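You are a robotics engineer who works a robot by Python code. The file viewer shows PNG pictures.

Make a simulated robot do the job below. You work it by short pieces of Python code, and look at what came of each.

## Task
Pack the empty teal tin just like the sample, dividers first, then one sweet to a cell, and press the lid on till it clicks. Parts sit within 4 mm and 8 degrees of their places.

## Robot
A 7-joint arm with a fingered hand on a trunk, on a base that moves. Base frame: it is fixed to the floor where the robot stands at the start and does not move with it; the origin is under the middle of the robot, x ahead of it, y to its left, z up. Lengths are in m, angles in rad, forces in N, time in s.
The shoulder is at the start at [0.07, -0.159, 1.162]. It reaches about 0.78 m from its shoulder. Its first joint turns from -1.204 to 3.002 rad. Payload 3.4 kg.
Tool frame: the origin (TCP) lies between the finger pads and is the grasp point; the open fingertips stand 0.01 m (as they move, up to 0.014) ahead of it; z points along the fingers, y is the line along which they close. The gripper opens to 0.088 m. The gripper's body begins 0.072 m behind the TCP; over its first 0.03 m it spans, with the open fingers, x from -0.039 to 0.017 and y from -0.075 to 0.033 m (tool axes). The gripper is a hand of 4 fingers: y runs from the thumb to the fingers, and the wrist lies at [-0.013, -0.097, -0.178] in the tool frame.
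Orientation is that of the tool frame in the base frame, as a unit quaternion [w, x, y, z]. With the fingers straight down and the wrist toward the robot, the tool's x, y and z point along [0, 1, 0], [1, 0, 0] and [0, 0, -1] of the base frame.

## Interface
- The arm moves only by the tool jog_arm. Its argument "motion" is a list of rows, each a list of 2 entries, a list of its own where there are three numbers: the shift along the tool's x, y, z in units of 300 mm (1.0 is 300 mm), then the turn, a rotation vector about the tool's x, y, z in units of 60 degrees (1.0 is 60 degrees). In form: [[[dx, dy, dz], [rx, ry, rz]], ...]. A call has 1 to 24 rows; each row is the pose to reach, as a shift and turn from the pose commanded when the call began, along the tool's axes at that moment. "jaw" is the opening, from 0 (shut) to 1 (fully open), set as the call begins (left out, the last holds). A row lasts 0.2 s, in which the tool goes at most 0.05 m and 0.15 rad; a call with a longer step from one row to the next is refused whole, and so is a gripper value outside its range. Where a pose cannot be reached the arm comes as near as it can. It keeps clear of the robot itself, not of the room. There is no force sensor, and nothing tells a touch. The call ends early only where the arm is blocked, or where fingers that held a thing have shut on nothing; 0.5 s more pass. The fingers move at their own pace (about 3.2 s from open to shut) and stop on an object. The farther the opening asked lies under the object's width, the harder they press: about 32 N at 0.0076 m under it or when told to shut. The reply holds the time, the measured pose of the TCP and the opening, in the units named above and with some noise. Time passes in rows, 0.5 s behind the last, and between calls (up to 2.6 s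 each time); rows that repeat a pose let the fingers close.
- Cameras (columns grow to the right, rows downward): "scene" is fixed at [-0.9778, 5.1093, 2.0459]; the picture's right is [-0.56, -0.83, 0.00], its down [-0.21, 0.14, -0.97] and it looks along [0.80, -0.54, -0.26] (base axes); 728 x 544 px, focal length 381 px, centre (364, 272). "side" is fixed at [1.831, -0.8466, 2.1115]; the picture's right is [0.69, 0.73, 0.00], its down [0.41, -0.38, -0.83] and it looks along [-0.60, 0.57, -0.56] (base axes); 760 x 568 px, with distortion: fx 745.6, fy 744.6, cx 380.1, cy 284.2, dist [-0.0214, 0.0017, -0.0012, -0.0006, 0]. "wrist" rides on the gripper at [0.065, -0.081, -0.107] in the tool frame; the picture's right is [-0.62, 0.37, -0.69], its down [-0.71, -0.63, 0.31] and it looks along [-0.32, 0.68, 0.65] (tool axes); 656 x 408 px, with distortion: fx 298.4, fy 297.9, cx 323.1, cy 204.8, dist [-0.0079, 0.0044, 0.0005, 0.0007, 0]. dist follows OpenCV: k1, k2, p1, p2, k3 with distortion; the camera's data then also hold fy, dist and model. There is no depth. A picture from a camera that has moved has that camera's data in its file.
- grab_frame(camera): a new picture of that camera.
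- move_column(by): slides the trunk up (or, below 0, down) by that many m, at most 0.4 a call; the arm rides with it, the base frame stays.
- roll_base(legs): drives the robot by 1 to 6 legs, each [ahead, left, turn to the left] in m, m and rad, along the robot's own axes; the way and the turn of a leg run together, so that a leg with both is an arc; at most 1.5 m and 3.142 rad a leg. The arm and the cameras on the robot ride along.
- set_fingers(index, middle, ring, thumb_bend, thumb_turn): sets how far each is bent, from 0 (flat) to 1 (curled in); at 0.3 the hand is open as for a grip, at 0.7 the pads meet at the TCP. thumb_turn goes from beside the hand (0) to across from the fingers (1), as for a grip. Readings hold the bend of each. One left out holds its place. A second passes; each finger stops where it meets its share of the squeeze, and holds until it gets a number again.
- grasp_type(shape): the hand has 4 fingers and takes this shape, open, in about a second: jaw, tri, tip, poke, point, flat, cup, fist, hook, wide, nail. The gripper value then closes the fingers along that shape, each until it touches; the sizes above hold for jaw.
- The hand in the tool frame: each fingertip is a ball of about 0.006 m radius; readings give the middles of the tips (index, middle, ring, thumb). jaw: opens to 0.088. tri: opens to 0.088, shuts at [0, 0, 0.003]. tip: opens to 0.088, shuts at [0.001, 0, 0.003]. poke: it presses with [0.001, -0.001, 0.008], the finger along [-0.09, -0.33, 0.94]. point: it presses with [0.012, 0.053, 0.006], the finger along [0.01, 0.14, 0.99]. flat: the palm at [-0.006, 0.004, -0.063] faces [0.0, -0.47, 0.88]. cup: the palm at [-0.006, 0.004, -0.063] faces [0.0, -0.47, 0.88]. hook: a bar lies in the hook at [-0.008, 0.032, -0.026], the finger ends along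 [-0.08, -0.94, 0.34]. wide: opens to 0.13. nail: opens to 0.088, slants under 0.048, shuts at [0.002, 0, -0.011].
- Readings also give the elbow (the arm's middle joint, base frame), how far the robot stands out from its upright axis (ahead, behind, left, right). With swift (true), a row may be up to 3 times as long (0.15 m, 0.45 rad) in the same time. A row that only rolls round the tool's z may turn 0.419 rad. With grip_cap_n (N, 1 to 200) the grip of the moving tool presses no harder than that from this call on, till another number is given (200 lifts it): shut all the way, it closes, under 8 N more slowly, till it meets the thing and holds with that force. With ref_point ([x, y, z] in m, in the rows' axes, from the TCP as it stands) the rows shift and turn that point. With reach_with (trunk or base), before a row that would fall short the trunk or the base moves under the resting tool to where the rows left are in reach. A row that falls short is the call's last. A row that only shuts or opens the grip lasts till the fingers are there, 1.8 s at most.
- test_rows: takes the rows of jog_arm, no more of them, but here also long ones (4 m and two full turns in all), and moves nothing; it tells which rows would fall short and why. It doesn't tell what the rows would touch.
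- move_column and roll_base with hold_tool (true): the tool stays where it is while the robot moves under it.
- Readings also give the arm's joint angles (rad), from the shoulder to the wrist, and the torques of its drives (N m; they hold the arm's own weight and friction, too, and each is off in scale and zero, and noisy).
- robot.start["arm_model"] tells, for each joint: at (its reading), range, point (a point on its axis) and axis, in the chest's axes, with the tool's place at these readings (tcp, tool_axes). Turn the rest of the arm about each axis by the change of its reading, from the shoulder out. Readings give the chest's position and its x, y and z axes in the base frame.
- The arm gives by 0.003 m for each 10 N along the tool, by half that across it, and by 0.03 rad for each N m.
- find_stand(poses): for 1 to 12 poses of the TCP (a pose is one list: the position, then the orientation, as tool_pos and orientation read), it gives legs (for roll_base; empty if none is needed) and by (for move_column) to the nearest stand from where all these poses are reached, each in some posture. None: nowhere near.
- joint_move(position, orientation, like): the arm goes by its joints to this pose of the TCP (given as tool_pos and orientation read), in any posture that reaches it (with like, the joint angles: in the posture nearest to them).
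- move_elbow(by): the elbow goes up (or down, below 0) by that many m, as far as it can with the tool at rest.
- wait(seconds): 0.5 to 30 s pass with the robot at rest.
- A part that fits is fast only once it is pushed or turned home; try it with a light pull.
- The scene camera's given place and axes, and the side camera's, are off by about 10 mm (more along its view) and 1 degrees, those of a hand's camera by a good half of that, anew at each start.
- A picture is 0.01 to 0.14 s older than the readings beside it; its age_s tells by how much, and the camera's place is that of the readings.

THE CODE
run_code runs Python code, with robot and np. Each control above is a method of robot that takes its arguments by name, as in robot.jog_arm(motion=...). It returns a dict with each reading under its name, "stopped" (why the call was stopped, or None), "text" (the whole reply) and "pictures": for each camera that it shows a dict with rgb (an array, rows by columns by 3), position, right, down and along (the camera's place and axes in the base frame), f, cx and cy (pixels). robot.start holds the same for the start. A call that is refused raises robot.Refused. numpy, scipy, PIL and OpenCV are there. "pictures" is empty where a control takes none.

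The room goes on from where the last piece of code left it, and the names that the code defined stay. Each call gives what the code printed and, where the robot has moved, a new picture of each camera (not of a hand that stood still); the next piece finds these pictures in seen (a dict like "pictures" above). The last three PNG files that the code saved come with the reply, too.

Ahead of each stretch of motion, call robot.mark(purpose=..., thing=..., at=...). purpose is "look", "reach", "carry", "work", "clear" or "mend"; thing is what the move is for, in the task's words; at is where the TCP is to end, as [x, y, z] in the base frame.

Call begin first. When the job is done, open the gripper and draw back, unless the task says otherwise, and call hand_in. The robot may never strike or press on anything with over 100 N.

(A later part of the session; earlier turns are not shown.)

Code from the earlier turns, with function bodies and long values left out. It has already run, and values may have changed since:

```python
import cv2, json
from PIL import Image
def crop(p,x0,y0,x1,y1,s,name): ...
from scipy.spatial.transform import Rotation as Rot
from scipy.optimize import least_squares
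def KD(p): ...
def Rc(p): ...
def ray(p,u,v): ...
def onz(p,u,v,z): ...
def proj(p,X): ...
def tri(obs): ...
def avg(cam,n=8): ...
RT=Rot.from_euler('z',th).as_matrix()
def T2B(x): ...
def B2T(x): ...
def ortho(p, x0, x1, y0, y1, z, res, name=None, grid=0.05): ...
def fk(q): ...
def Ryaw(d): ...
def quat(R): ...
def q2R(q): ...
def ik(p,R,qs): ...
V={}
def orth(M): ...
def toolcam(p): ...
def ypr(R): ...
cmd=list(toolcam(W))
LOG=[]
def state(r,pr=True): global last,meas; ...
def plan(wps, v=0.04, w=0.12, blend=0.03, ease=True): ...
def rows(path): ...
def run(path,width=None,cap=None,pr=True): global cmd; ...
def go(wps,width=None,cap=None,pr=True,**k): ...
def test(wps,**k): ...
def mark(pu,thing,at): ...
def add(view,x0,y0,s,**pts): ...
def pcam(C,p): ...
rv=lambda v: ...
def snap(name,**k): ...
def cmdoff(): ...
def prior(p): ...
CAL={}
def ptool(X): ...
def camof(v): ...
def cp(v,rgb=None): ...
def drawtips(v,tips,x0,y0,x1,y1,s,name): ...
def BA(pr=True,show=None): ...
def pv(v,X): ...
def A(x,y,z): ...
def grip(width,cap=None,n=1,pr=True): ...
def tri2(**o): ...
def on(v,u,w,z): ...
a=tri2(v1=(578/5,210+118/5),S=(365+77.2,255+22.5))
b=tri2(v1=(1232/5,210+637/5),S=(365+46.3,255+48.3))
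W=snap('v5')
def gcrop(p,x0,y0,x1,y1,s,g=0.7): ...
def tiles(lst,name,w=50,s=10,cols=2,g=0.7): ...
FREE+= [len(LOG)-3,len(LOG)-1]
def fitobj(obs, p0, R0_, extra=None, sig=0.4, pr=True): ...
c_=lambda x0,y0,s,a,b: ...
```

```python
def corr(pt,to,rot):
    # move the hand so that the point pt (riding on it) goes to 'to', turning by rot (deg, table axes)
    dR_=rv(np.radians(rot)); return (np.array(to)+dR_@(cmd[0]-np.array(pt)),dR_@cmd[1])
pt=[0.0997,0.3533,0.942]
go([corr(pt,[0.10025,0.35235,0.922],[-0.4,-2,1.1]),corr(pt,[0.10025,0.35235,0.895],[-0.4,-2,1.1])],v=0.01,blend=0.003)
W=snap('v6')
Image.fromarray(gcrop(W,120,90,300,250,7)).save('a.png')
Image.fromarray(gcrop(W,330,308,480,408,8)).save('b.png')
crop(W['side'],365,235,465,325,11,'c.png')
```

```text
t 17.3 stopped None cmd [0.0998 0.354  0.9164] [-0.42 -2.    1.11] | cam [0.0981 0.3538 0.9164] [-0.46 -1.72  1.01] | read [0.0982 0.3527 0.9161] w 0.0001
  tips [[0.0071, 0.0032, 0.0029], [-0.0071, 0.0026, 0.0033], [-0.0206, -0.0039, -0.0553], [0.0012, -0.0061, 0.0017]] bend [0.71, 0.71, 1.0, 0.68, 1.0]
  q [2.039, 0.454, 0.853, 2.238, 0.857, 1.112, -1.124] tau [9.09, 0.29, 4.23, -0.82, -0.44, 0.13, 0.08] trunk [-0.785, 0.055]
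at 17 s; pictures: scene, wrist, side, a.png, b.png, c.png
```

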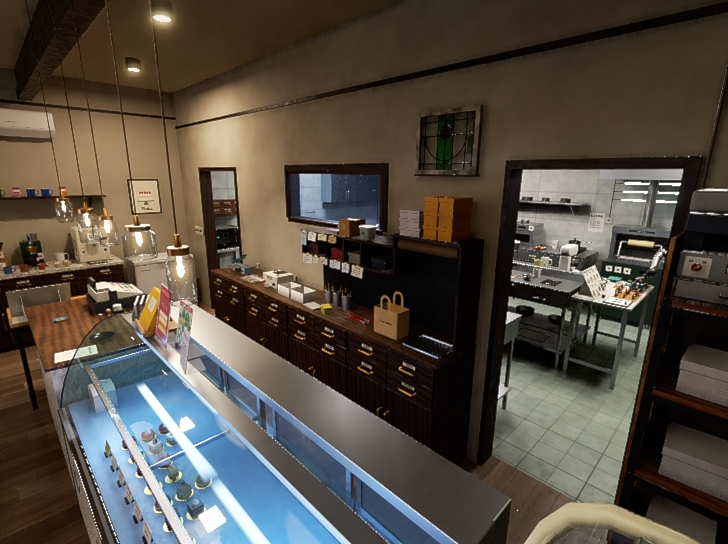

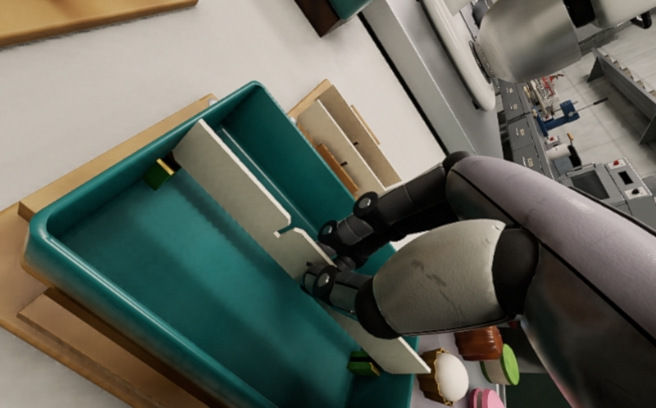

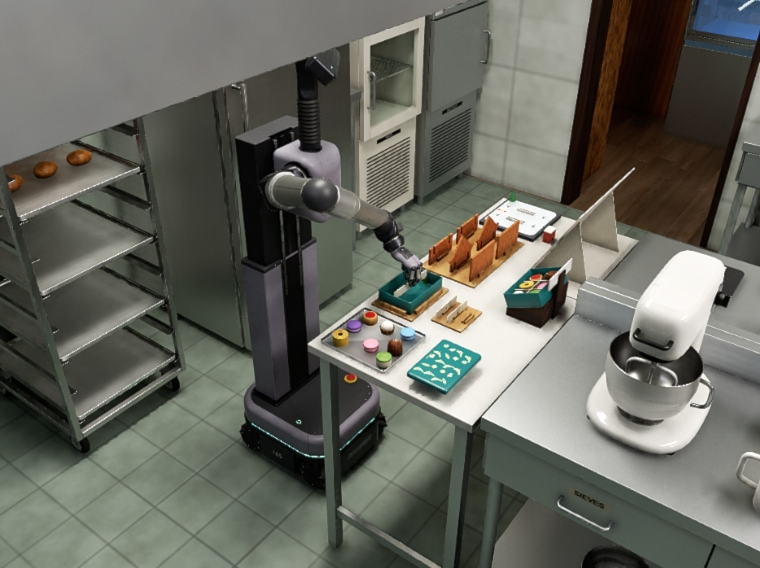

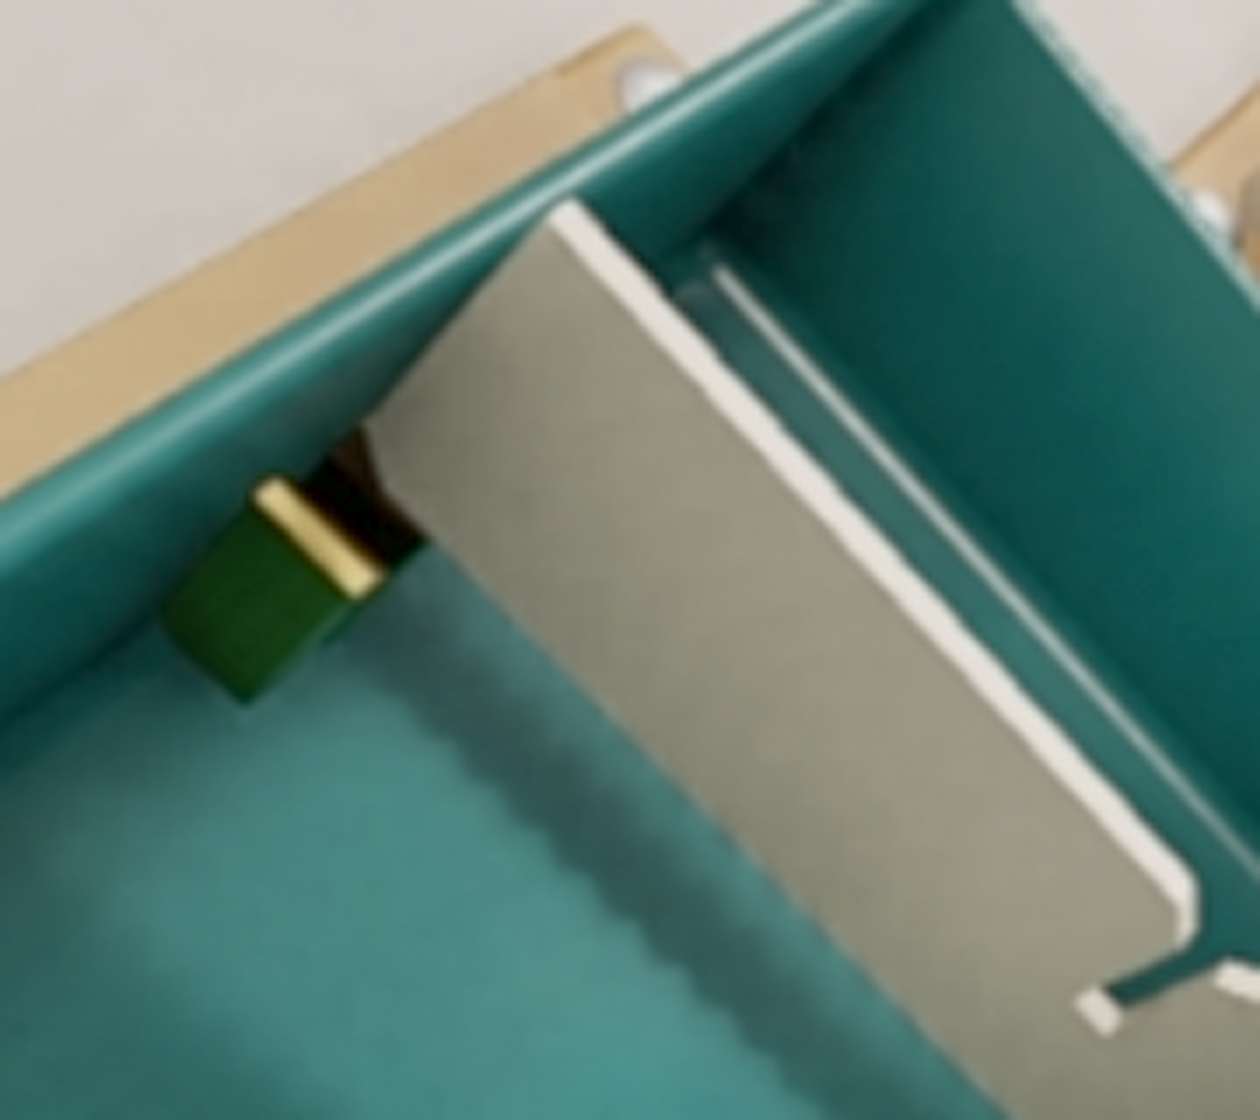

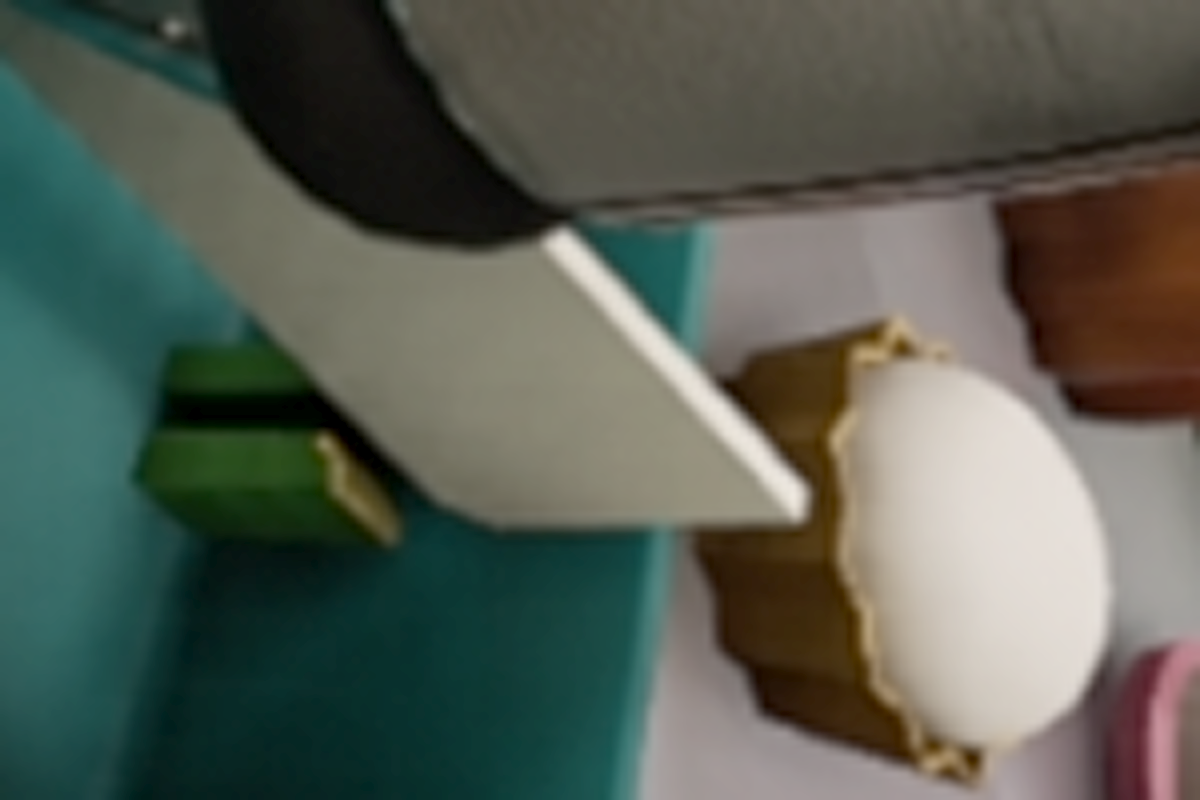

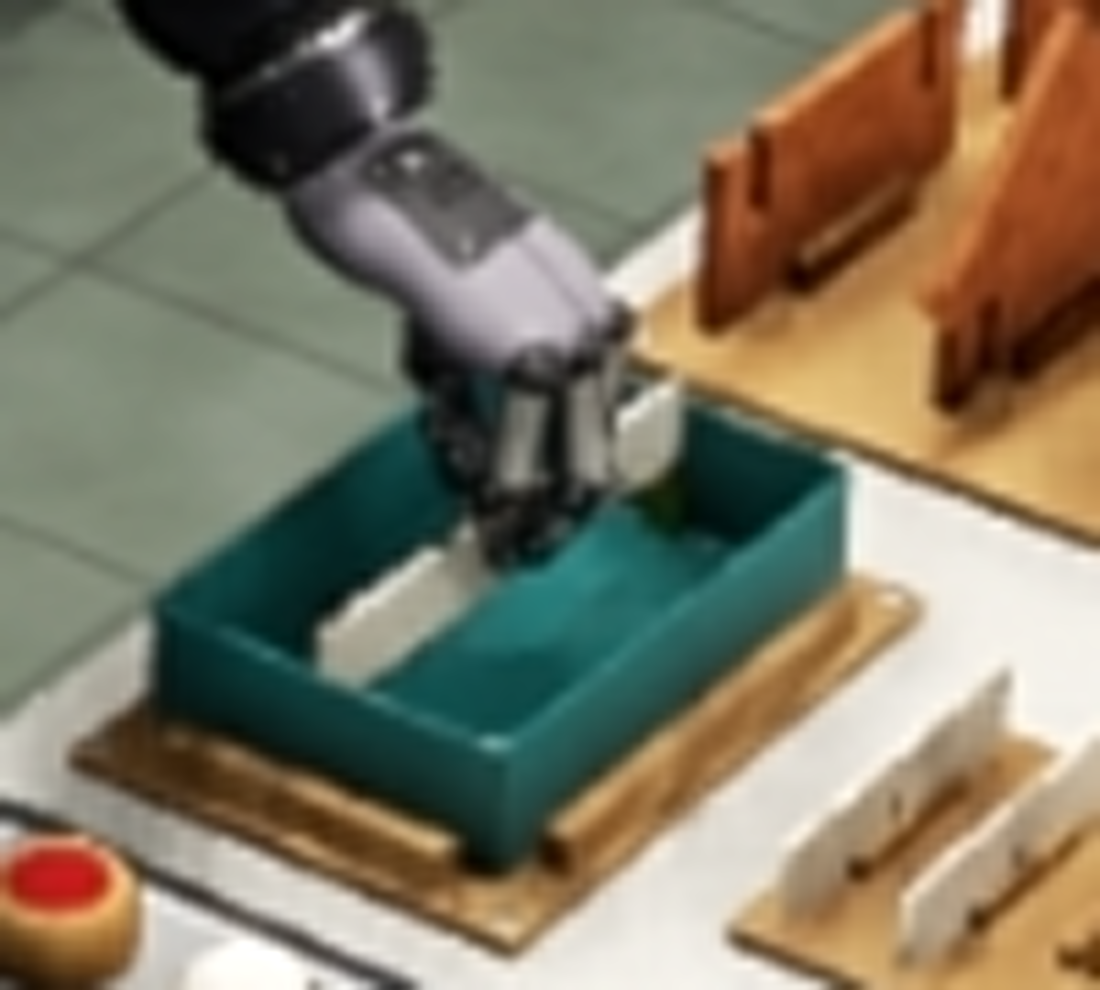

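```python
add('v6',120,90,7,c2=(316,538),cb=(246,707)); add('v6',330,308,8,d2=(355,492),db=(133,478)); add('v6',0,0,1,smp=(321.5,37))
add('v6',120,90,7,tscr=(654,88))
BA(show=['c1','c2','d1','d2','cb','db','tscr','smp'])
for h in [0.026,0.027]:
  obs=[('v6',np.array([0,.0814,0]),c_(120,90,7,561,207)),('v6',np.array([0,-.0814,0]),c_(330,308,8,808,507)),
     ('v6',(np.array([0,.0273,0]),[0,0,1]),c_(120,90,7,1099,1010)),
     ('v6',(np.array([-.0012,.0814,0]),[0,0,1]),c_(120,90,7,362,422)),
     ('v6',(np.array([-.0012,-.0814,0]),[0,0,1]),c_(330,308,8,520,531)),
     ('v6',(np.array([-.0012,0,-h]),[0,1,0]),c_(120,90,7,420,531)),
     ('v6',(np.array([-.0012,0,-h]),[0,1,0]),c_(120,90,7,1005,1118)),
     ('v6',(np.array([-.0012,0,-h]),[0,1,0]),c_(330,308,8,330,400)),
     ('S',np.array([0,-.0814,0]),c_(365,235,11,320,628)),('S',np.array([0,.0814,0]),c_(365,235,11,677,372))]
  dp,dR=fitobj(obs,np.array([.1,.354,.92]),np.eye(3))
  print(dp+dR@[0,.078,-h],dp+dR@[0,-.078,-h])
```

```text
mount mm [-0.1626  7.0658  9.7412] +- [0.5622 0.5236 0.7313] deg [-0.101   0.3475 -0.1585] +- [0.1146 0.1148 0.1382]
side [ 1.  -1.1  0.3  0.8 -0.1  0.2]
v0 [ 0.3 -0.4 -0.  -0.8 -0.2 -0.7] tool-cmd mm [ 0.3 -1.3 -0.8] [0.03 0.04 0.47]
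v1 [ 0.4  0.2 -0.6  0.3  0.2  0.2] tool-cmd mm [ 1.1 -0.6 -1.9] [-0.07  0.1  -0.09]
v2 [-1.3  1.   0.3 -0.2  0.1 -0.7] tool-cmd mm [-0.9 -0.1 -0.7] [-0.17  0.21 -0.14]
v3 [ 0.  -1.6 -0.2  0.1  0.6  1.1] tool-cmd mm [ 0.2 -1.9 -1.6] [-0.05  0.13 -0.02]
v4 [ 0.3 -0.1  0.7  0.5 -0.9  0.8] tool-cmd mm [ 0.1 -0.5 -0.8] [-0.06  0.03 -0.09]
v5 [ 0.9  0.5 -0.   0.6 -1.   0.7] tool-cmd mm [ 0.2 -0.3 -0.7] [ 0.   -0.09 -0.09]
v6 [-0.8  0.2 -0.1 -0.5  1.  -1.4] tool-cmd mm [-1.2 -0.7 -0.7] [-0.52 -1.64  0.87]
smp [0.366  0.4502 0.8603] [1.  0.7 1.1] {'v0': 0.4, 'v1': 0.9, 'v2': 0.3, 'v3': 0.3, 'v5': 0.5, 'v4': 0.5, 'v6': 0.4}
tscr [0.1643 0.447  0.8676] [0.8 0.7 1.1] {'v1': 0.7, 'S': 0.1, 'v6': 0.4}
c1 [0.1044 0.4309 0.891 ] [0.7 0.7 1.3] {'v1': 0.3, 'S': 0.4, 'v5': 0.2}
c2 [0.0943 0.4306 0.8912] [0.7 0.7 1.2] {'v1': 0.2, 'S': 0.2, 'v5': 0.1, 'v6': 0.2}
cb [0.0951 0.427  0.8691] [1.1 0.7 2.3] {'v5': 0.3, 'v6': 0.3}
d1 [0.1063 0.274  0.8901] [0.7 1.  1.3] {'v5': 0.2, 'v1': 0.2}
d2 [0.0965 0.2739 0.8896] [0.7 0.9 1.1] {'v5': 0.3, 'v1': 0.3, 'v6': 0.4}
db [0.0959 0.2768 0.8704] [0.7 1.  1.2] {'v5': 0.2, 'v1': 0.2, 'v6': 0.3}
tips [ 0.9 -0.5 -0.4 -0.1 -0.8 -0.4 -0.5  0.3  0.4  1.4  0.2 -0.3]
pos [0.099  0.3523 0.9222] rot [-0.79  3.06 -0.51] sd [0.2 0.1 0.2] [0.2 0.5 0.2] res [-0.2 -0.3 -0.1  0.  -0.3 -0.1 -0.2 -0.   0.  -0.3  0.2  0.6  0.1  0.7]
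[0.0983 0.4299 0.8951] [0.097  0.274  0.8973]
pos [0.0989 0.3523 0.9223] rot [-0.74  1.65 -0.49] sd [0.2 0.1 0.2] [0.2 0.5 0.2] res [-0.1 -0.5  0.   0.3 -0.2 -0.3  0.4  0.1  0.2 -0.1  0.1  0.5  0.1  0.6]
[0.0988 0.4299 0.8943] [0.0975 0.2739 0.8964]
at 17 s; pictures: none, as the robot has not moved
```

```python
go([corr([0.0980,0.3519,0.8956],[0.10035,0.3524,0.8925],[0.75,-0.7,1.25])],v=0.003)
W=snap('v7')
Image.fromarray(gcrop(W,120,90,300,250,7)).save('a.png')
Image.fromarray(gcrop(W,330,308,480,408,8)).save('b.png')
crop(W['side'],365,235,465,325,11,'c.png')
```

```text
t 18.2 stopped None cmd [0.1018 0.3543 0.9133] [ 0.31 -2.72  2.33] | cam [0.1012 0.3532 0.9139] [ 0.45 -2.44  2.14] | read [0.1021 0.3529 0.9121] w 0.0001
  tips [[0.0075, 0.0028, 0.0033], [-0.0071, 0.0026, 0.0033], [-0.0206, -0.0039, -0.0553], [0.0012, -0.0061, 0.0017]] bend [0.71, 0.71, 1.0, 0.68, 1.0]
  q [2.028, 0.466, 0.841, 2.238, 0.81, 1.091, -1.119] tau [9.57, -0.67, 4.31, -1.27, -0.26, 0.08, 0.0] trunk [-0.785, 0.055]
at 18 s; pictures: scene, wrist, side, a.png, b.png, c.png
```

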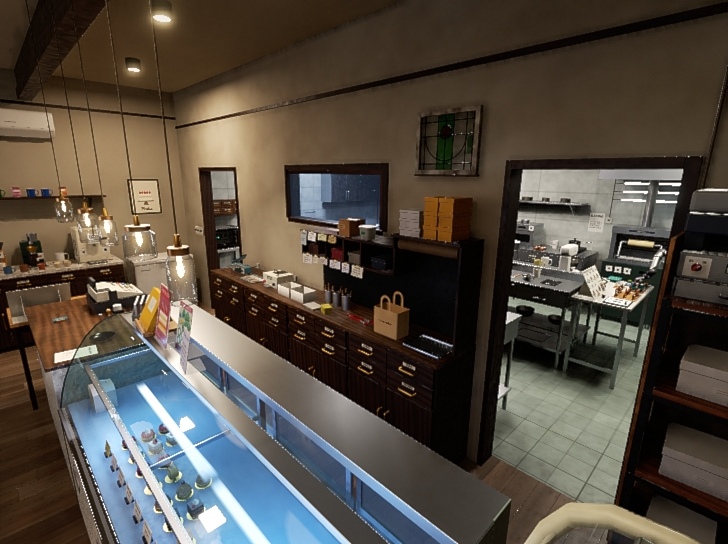

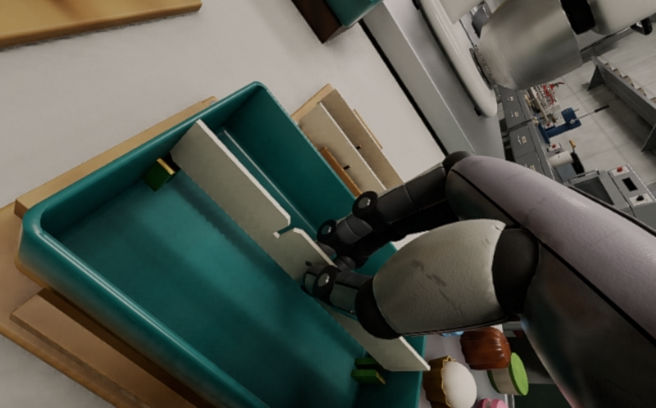

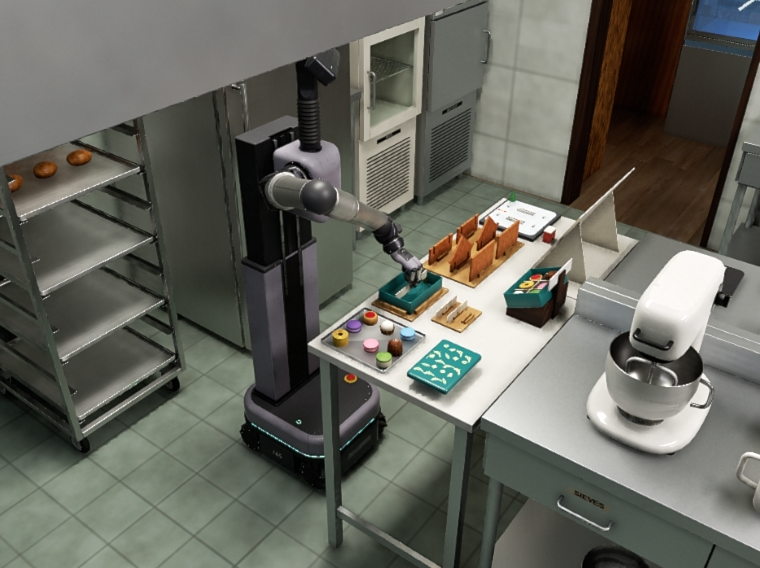

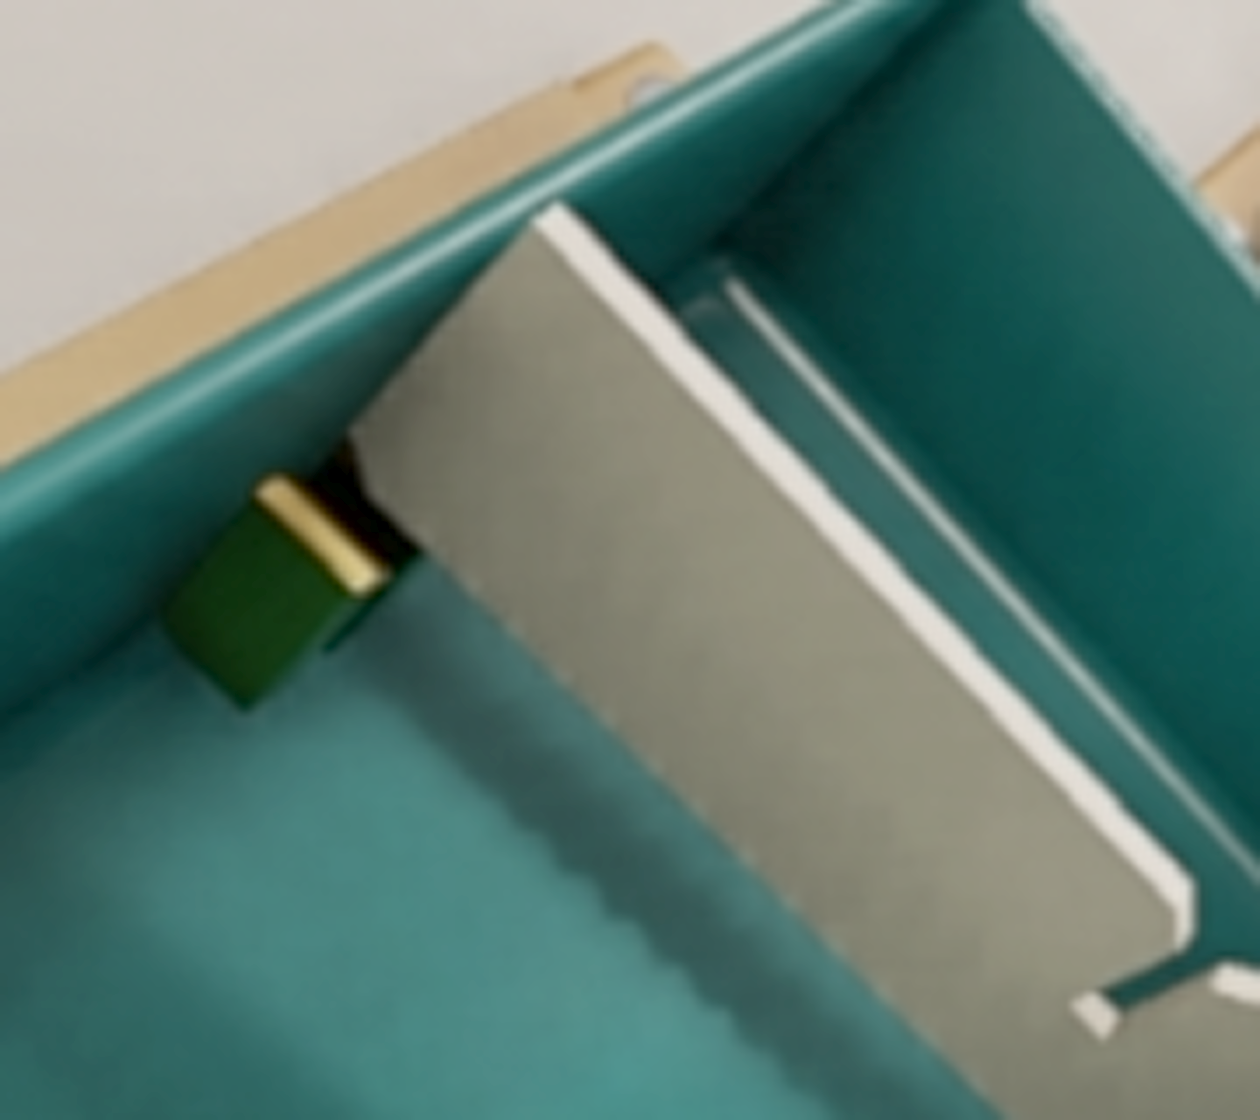

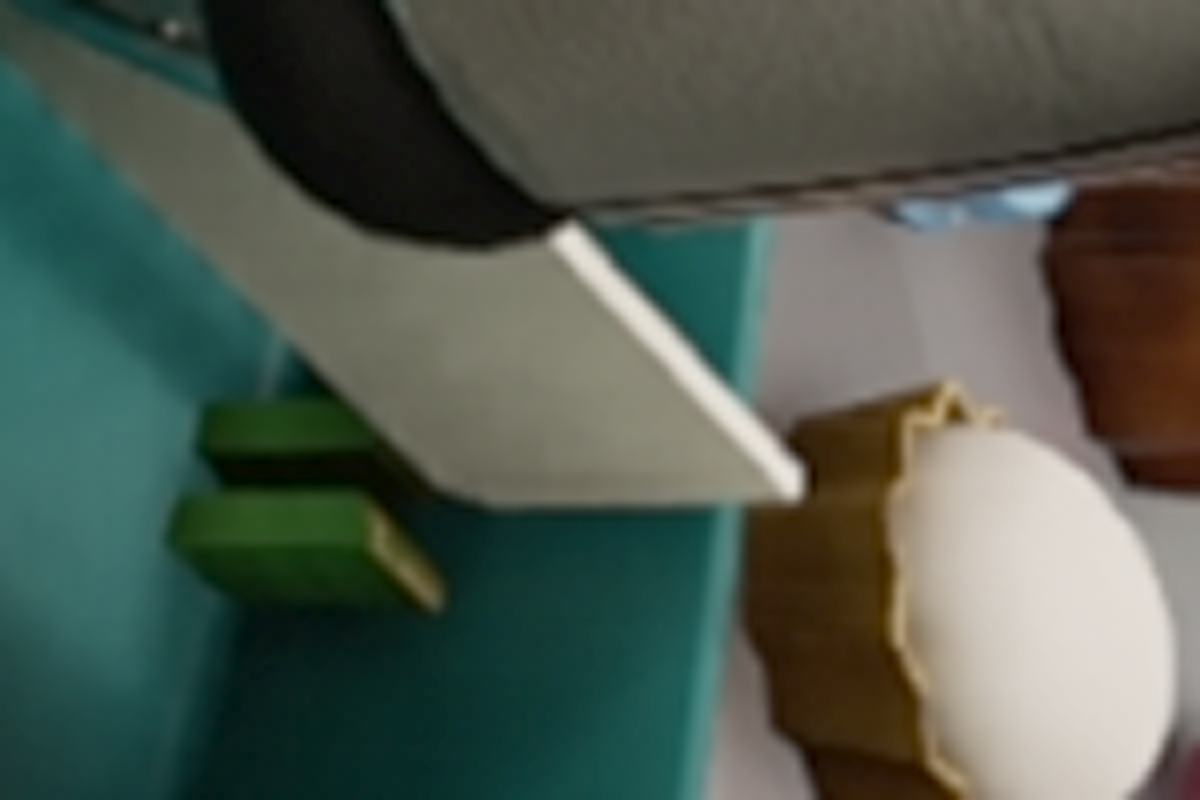

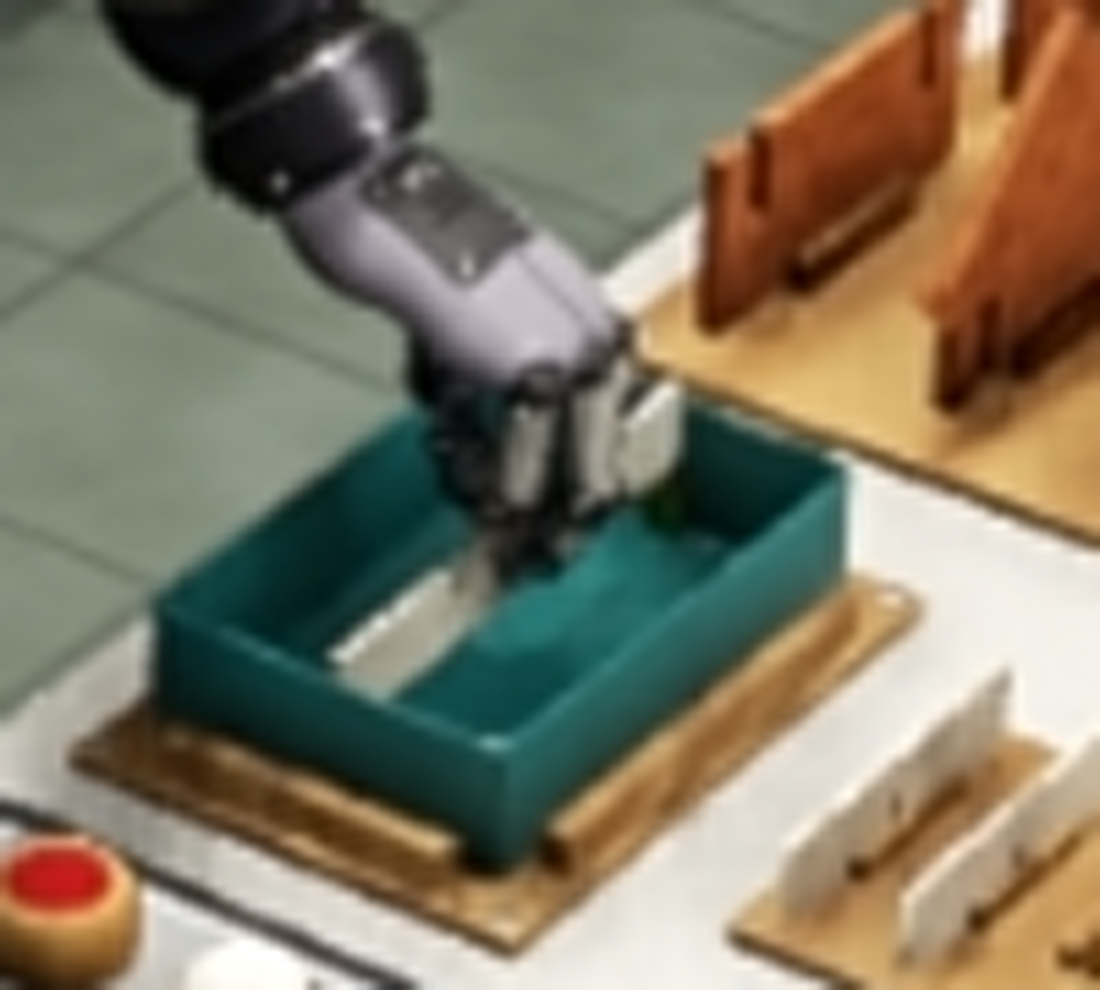

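```python
add('v7',120,90,7,c2=(320,534),cb=(245,715)); add('v7',330,308,8,d2=(402,559),db=(166,541)); add('v7',0,0,1,smp=(323,43.5))
BA(show=['c1','c2','d1','d2'])
h=0.0265
obs=[('v7',np.array([0,.0814,0]),c_(120,90,7,544,211)),('v7',np.array([0,-.0814,0]),c_(330,308,8,803,488)),
     ('v7',(np.array([0,.0273,0]),[0,0,1]),c_(120,90,7,1096,1014)),
     ('v7',(np.array([-.0012,.0814,0]),[0,0,1]),c_(120,90,7,348,428)),
     ('v7',(np.array([-.0012,-.0814,0]),[0,0,1]),c_(330,308,8,520,511)),
     ('v7',(np.array([-.0012,0,-h]),[0,1,0]),c_(120,90,7,420,548)),
     ('v7',(np.array([-.0012,0,-h]),[0,1,0]),c_(120,90,7,1001,1118)),
     ('v7',(np.array([-.0012,0,-h]),[0,1,0]),c_(330,308,8,342,397)),
     ('S',np.array([0,-.0814,0]),c_(365,235,11,333,655)),('S',np.array([0,.0814,0]),c_(365,235,11,675,377))]
dp,dR=fitobj(obs,np.array([.1,.354,.92]),np.eye(3))
print(dp+dR@[0,.078,-h],dp+dR@[0,-.078,-h])
```

```text
mount mm [-0.1068  7.0631  9.6766] +- [0.5601 0.5212 0.7215] deg [-0.0976  0.353  -0.1372] +- [0.1113 0.1109 0.1314]
side [ 1.  -1.1  0.3  0.8 -0.1  0.2]
v0 [ 0.4 -0.3 -0.1 -0.8 -0.2 -0.6] tool-cmd mm [ 0.4 -1.2 -0.8] [0.03 0.03 0.48]
v1 [ 0.6  0.2 -0.7  0.3  0.1  0.3] tool-cmd mm [ 1.3 -0.7 -1.9] [-0.07  0.09 -0.07]
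v2 [-1.2  0.9  0.4 -0.1  0.1 -0.6] tool-cmd mm [-0.8 -0.1 -0.6] [-0.17  0.21 -0.13]
v3 [ 0.1 -1.6 -0.1  0.2  0.5  1.3] tool-cmd mm [ 0.2 -1.9 -1.5] [-0.04  0.13 -0.01]
v4 [ 0.3 -0.1  0.9  0.5 -0.9  0.9] tool-cmd mm [ 0.2 -0.5 -0.7] [-0.06  0.03 -0.08]
v5 [ 1.3  0.5  0.   0.7 -1.   0.8] tool-cmd mm [ 0.4 -0.3 -0.7] [ 0.01 -0.09 -0.08]
v6 [-0.5  0.1  0.  -0.4  1.  -1.2] tool-cmd mm [-1.  -0.7 -0.6] [-0.51 -1.64  0.89]
v7 [-1.1  0.  -0.5 -0.3  0.2 -0.8] tool-cmd mm [-0.7 -1.  -1.1] [ 0.44 -2.49  2.  ]
c1 [0.1045 0.431  0.8914] [0.7 0.6 1.3] {'v1': 0.3, 'S': 0.4, 'v5': 0.2}
c2 [0.0944 0.4306 0.8916] [0.6 0.6 1.1] {'v1': 0.3, 'S': 0.2, 'v5': 0.2, 'v6': 0.2, 'v7': 0.2}
d1 [0.1064 0.2742 0.8903] [0.7 1.  1.3] {'v5': 0.2, 'v1': 0.3}
d2 [0.0966 0.2742 0.89  ] [0.7 0.9 1. ] {'v5': 0.3, 'v1': 0.3, 'v6': 0.4, 'v7': 0.1}
tips [ 0.8 -0.5 -0.5 -0.1 -0.8 -0.4 -0.5  0.3  0.3  1.4  0.3 -0.3]
pos [0.1013 0.3522 0.9189] rot [0.53 1.01 1.61] sd [0.2 0.1 0.2] [0.2 0.5 0.2] res [ 0.  -0.2 -0.   0.2 -0.1  0.   0.2  0.1  0.1 -0.2  0.4  0.3  0.   0.6]
[0.0986 0.4305 0.8932] [0.103  0.2745 0.8917]
at 18 s; pictures: none, as the robot has not moved
```

```python
pt=[0.1008,0.3525,0.8925]
go([corr(pt,[0.1005,0.3525,0.888],[-0.2,0,-0.55]),corr(pt,[0.1005,0.3525,0.8685],[-0.2,0,-0.55])],v=0.005,blend=0.001)
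W=snap('v8'); W['contact']=True
Image.fromarray(gcrop(W,120,90,300,250,7)).save('a.png')
Image.fromarray(gcrop(W,330,308,480,408,8)).save('b.png')
crop(W['side'],365,235,465,325,11,'c.png')
```

```text
t 19.8 stopped None cmd [0.1015 0.3543 0.8893] [ 0.11 -2.71  1.79] | cam [0.0998 0.3526 0.8915] [ 0.18 -2.84  1.71] | read [0.1007 0.3532 0.8907] w 0.0001
  tips [[0.0075, 0.0028, 0.0033], [-0.0071, 0.0026, 0.0033], [-0.0206, -0.0039, -0.0553], [0.0012, -0.0061, 0.0017]] bend [0.71, 0.71, 1.0, 0.68, 1.0]
  q [1.96, 0.447, 0.826, 2.215, 0.737, 1.112, -1.075] tau [7.75, -0.84, 3.0, -0.84, -0.05, -0.07, 0.03] trunk [-0.785, 0.055]
at 20 s; pictures: scene, wrist, side, a.png, b.png, c.png
```

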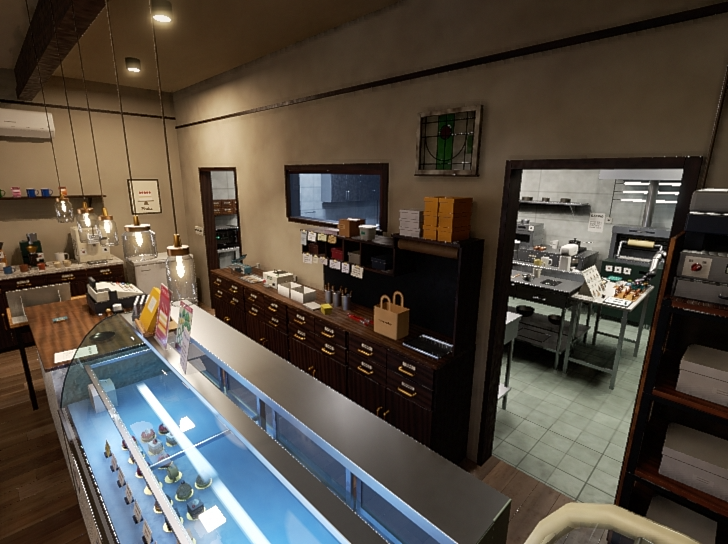

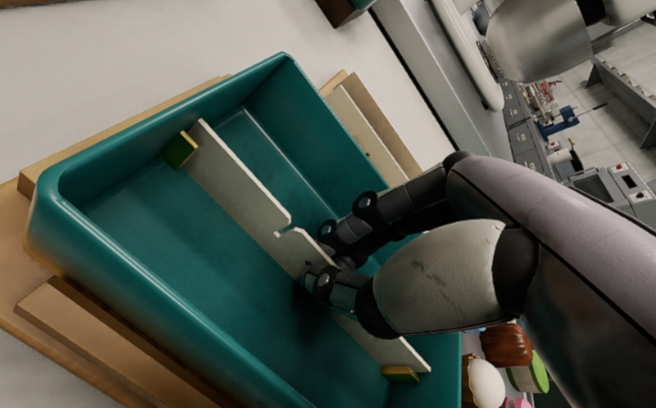

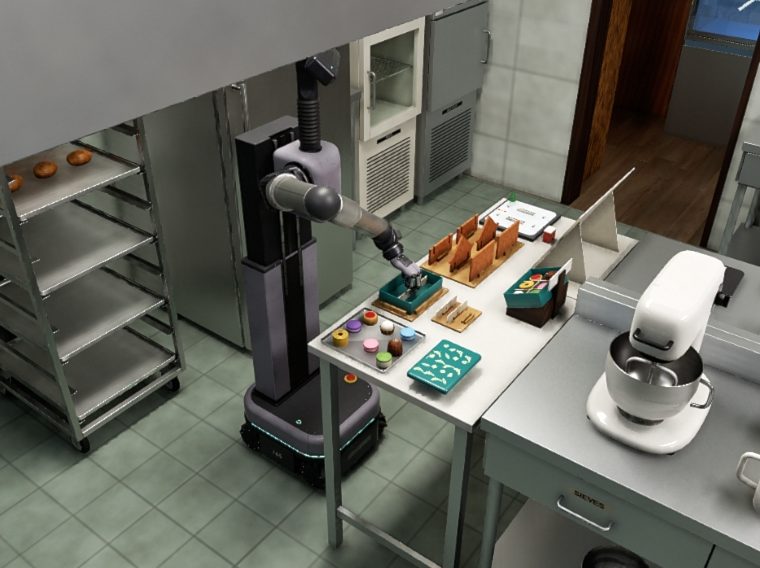

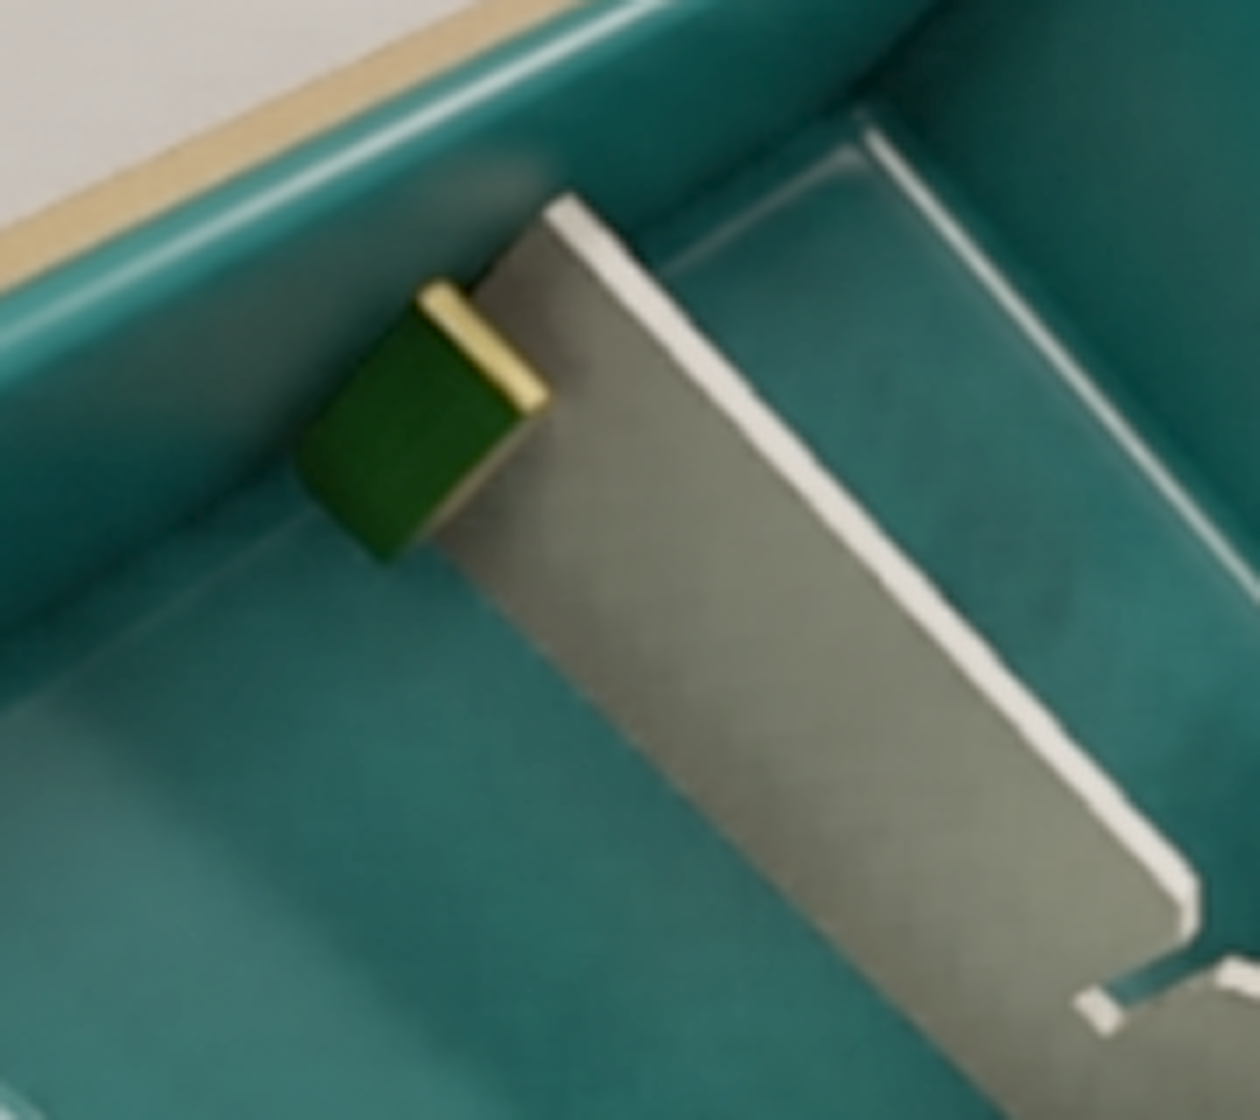

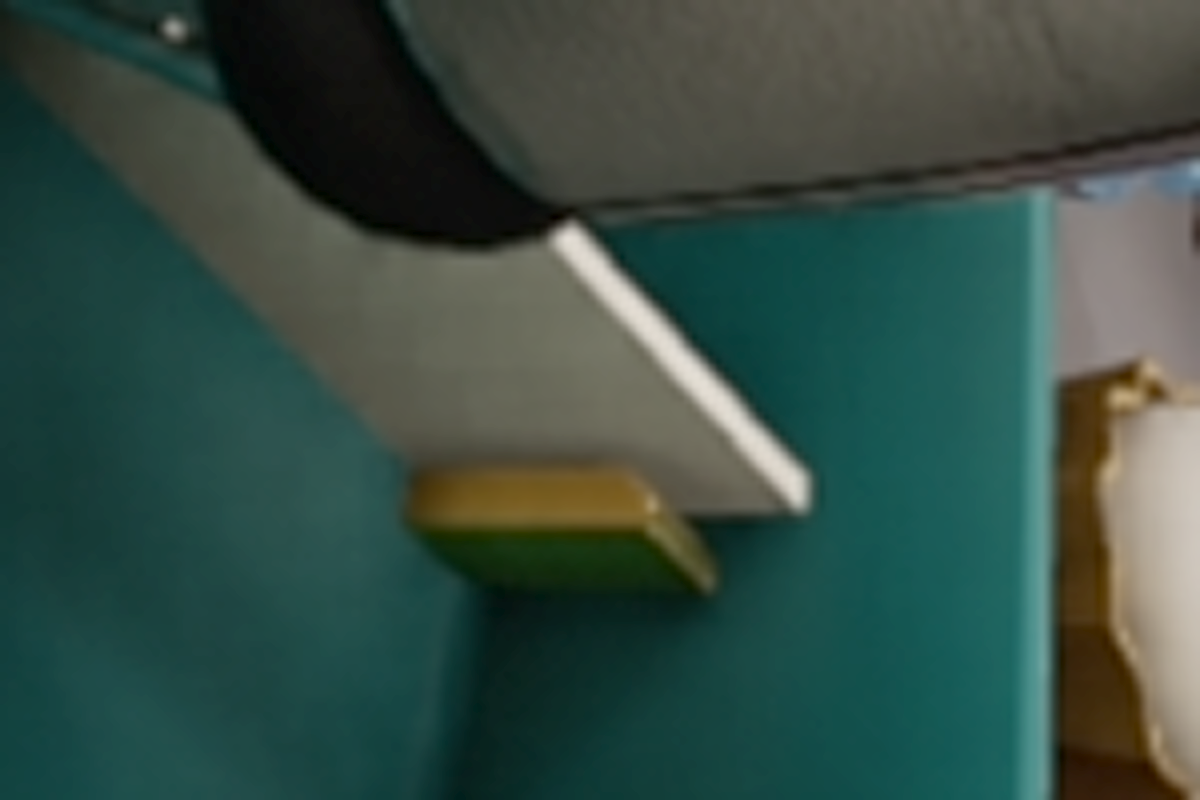

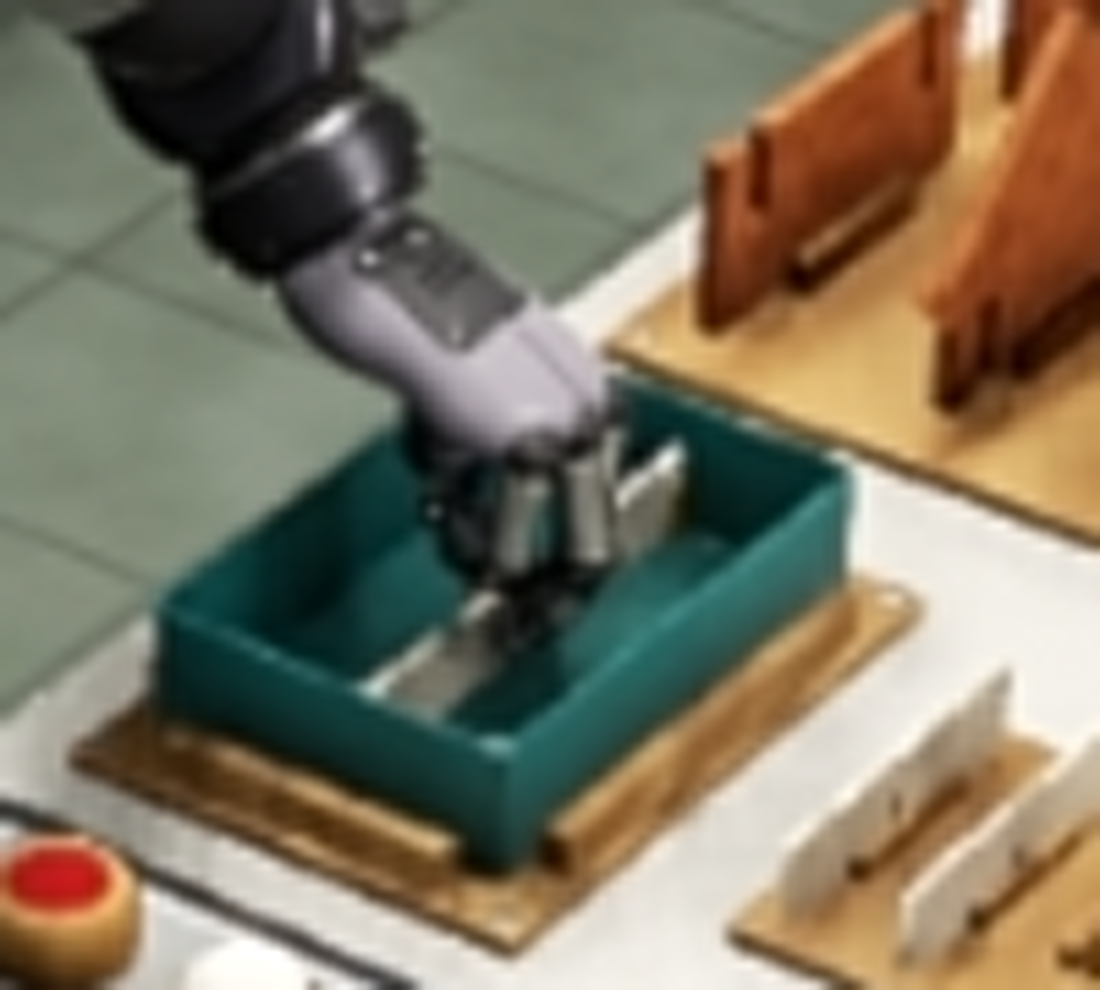

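```python
add('v8',120,90,7,c2=(482,347),cb=(385,568)); add('v8',330,308,8,db=(404,520)); add('v8',0,0,1,smp=(335,30.5))
BA(pr=False); print({k:CAL['X'][k] for k in ['cb','db','c2']})
obs=[('v8',np.array([0,.0814,0]),c_(120,90,7,554,200)),('v8',np.array([0,-.0814,0]),c_(330,308,8,810,500)),
     ('v8',(np.array([0,.0273,0]),[0,0,1]),c_(120,90,7,1099,1010)),
     ('v8',(np.array([-.0012,0,-h]),[0,1,0]),c_(120,90,7,435,545)),
     ('v8',(np.array([-.0012,0,-h]),[0,1,0]),c_(120,90,7,1008,1118)),
     ('v8',(np.array([-.0012,0,-h]),[0,1,0]),c_(330,308,8,400,462)),('S',np.array([0,.0814,0]),c_(365,235,11,678,440))]
dp,dR=fitobj(obs,np.array([.1,.354,.9]),np.eye(3))
assert dp[2]<0.899
mark('clear','long divider',[0.1,0.353,0.945])
grip(0.018)
mark('reach','short divider',[0.261,0.3535,0.887])
go([(A(0.1005,0.353,0.95),Ryaw(0)),(A(0.2615,0.3535,0.945),Ryaw(0)),(A(0.2615,0.3535,0.912),Ryaw(0))],v=0.035)
FREE.append(len(LOG)-1)
W=snap('v9')
Image.fromarray(gcrop(W,100,160,440,408,4)).save('a.png')
crop(W['side'],365,235,485,335,10,'c.png')
```

```text
{'cb': array([0.0948, 0.4268, 0.8705]), 'db': array([0.096 , 0.2771, 0.8711]), 'c2': array([0.0945, 0.4306, 0.8916])}
pos [0.0999 0.3522 0.8981] rot [0.23 0.73 0.77] sd [0.3 0.1 0.3] [0.2 0.5 0.2] res [ 0.1 -0.2 -0.1  0.2 -0.   0.2  0.1 -0.3 -0.6  0.7]
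t 21.3 stopped None cmd [0.1015 0.3543 0.8893] [ 0.11 -2.71  1.79] | cam [0.0998 0.3531 0.8904] [ 0.19 -2.7   1.8 ] | read [0.1    0.3534 0.8883] w 0.018
  tips [[0.0078, 0.0147, 0.0026], [-0.0068, 0.0148, 0.0032], [-0.0208, -0.0066, -0.0475], [-0.0002, -0.0155, 0.0028]] bend [0.62, 0.62, 0.95, 0.62, 1.0]
  q [1.957, 0.445, 0.824, 2.213, 0.733, 1.11, -1.073] tau [9.8, 0.02, 4.42, -0.75, -0.35, 0.2, 0.01] trunk [-0.785, 0.055]
t 23.7 stopped None cmd [0.261  0.3548 0.9134] [0. 0. 0.] | cam [0.2609 0.3558 0.915 ] [ 0.18  0.05 -0.15] | read [0.2625 0.3556 0.9126] w 0.0177
  tips [[0.0078, 0.0147, 0.0026], [-0.0068, 0.0148, 0.0032], [-0.0208, -0.0066, -0.0475], [-0.0002, -0.0155, 0.0028]] bend [0.62, 0.62, 0.95, 0.63, 1.0]
  q [1.888, 0.312, 0.885, 1.513, 1.192, 0.812, -1.662] tau [12.1, 0.16, 4.52, -2.07, -0.39, -0.1, 0.05] trunk [-0.785, 0.055]
at 24 s; pictures: scene, wrist, side, a.png, c.png
```

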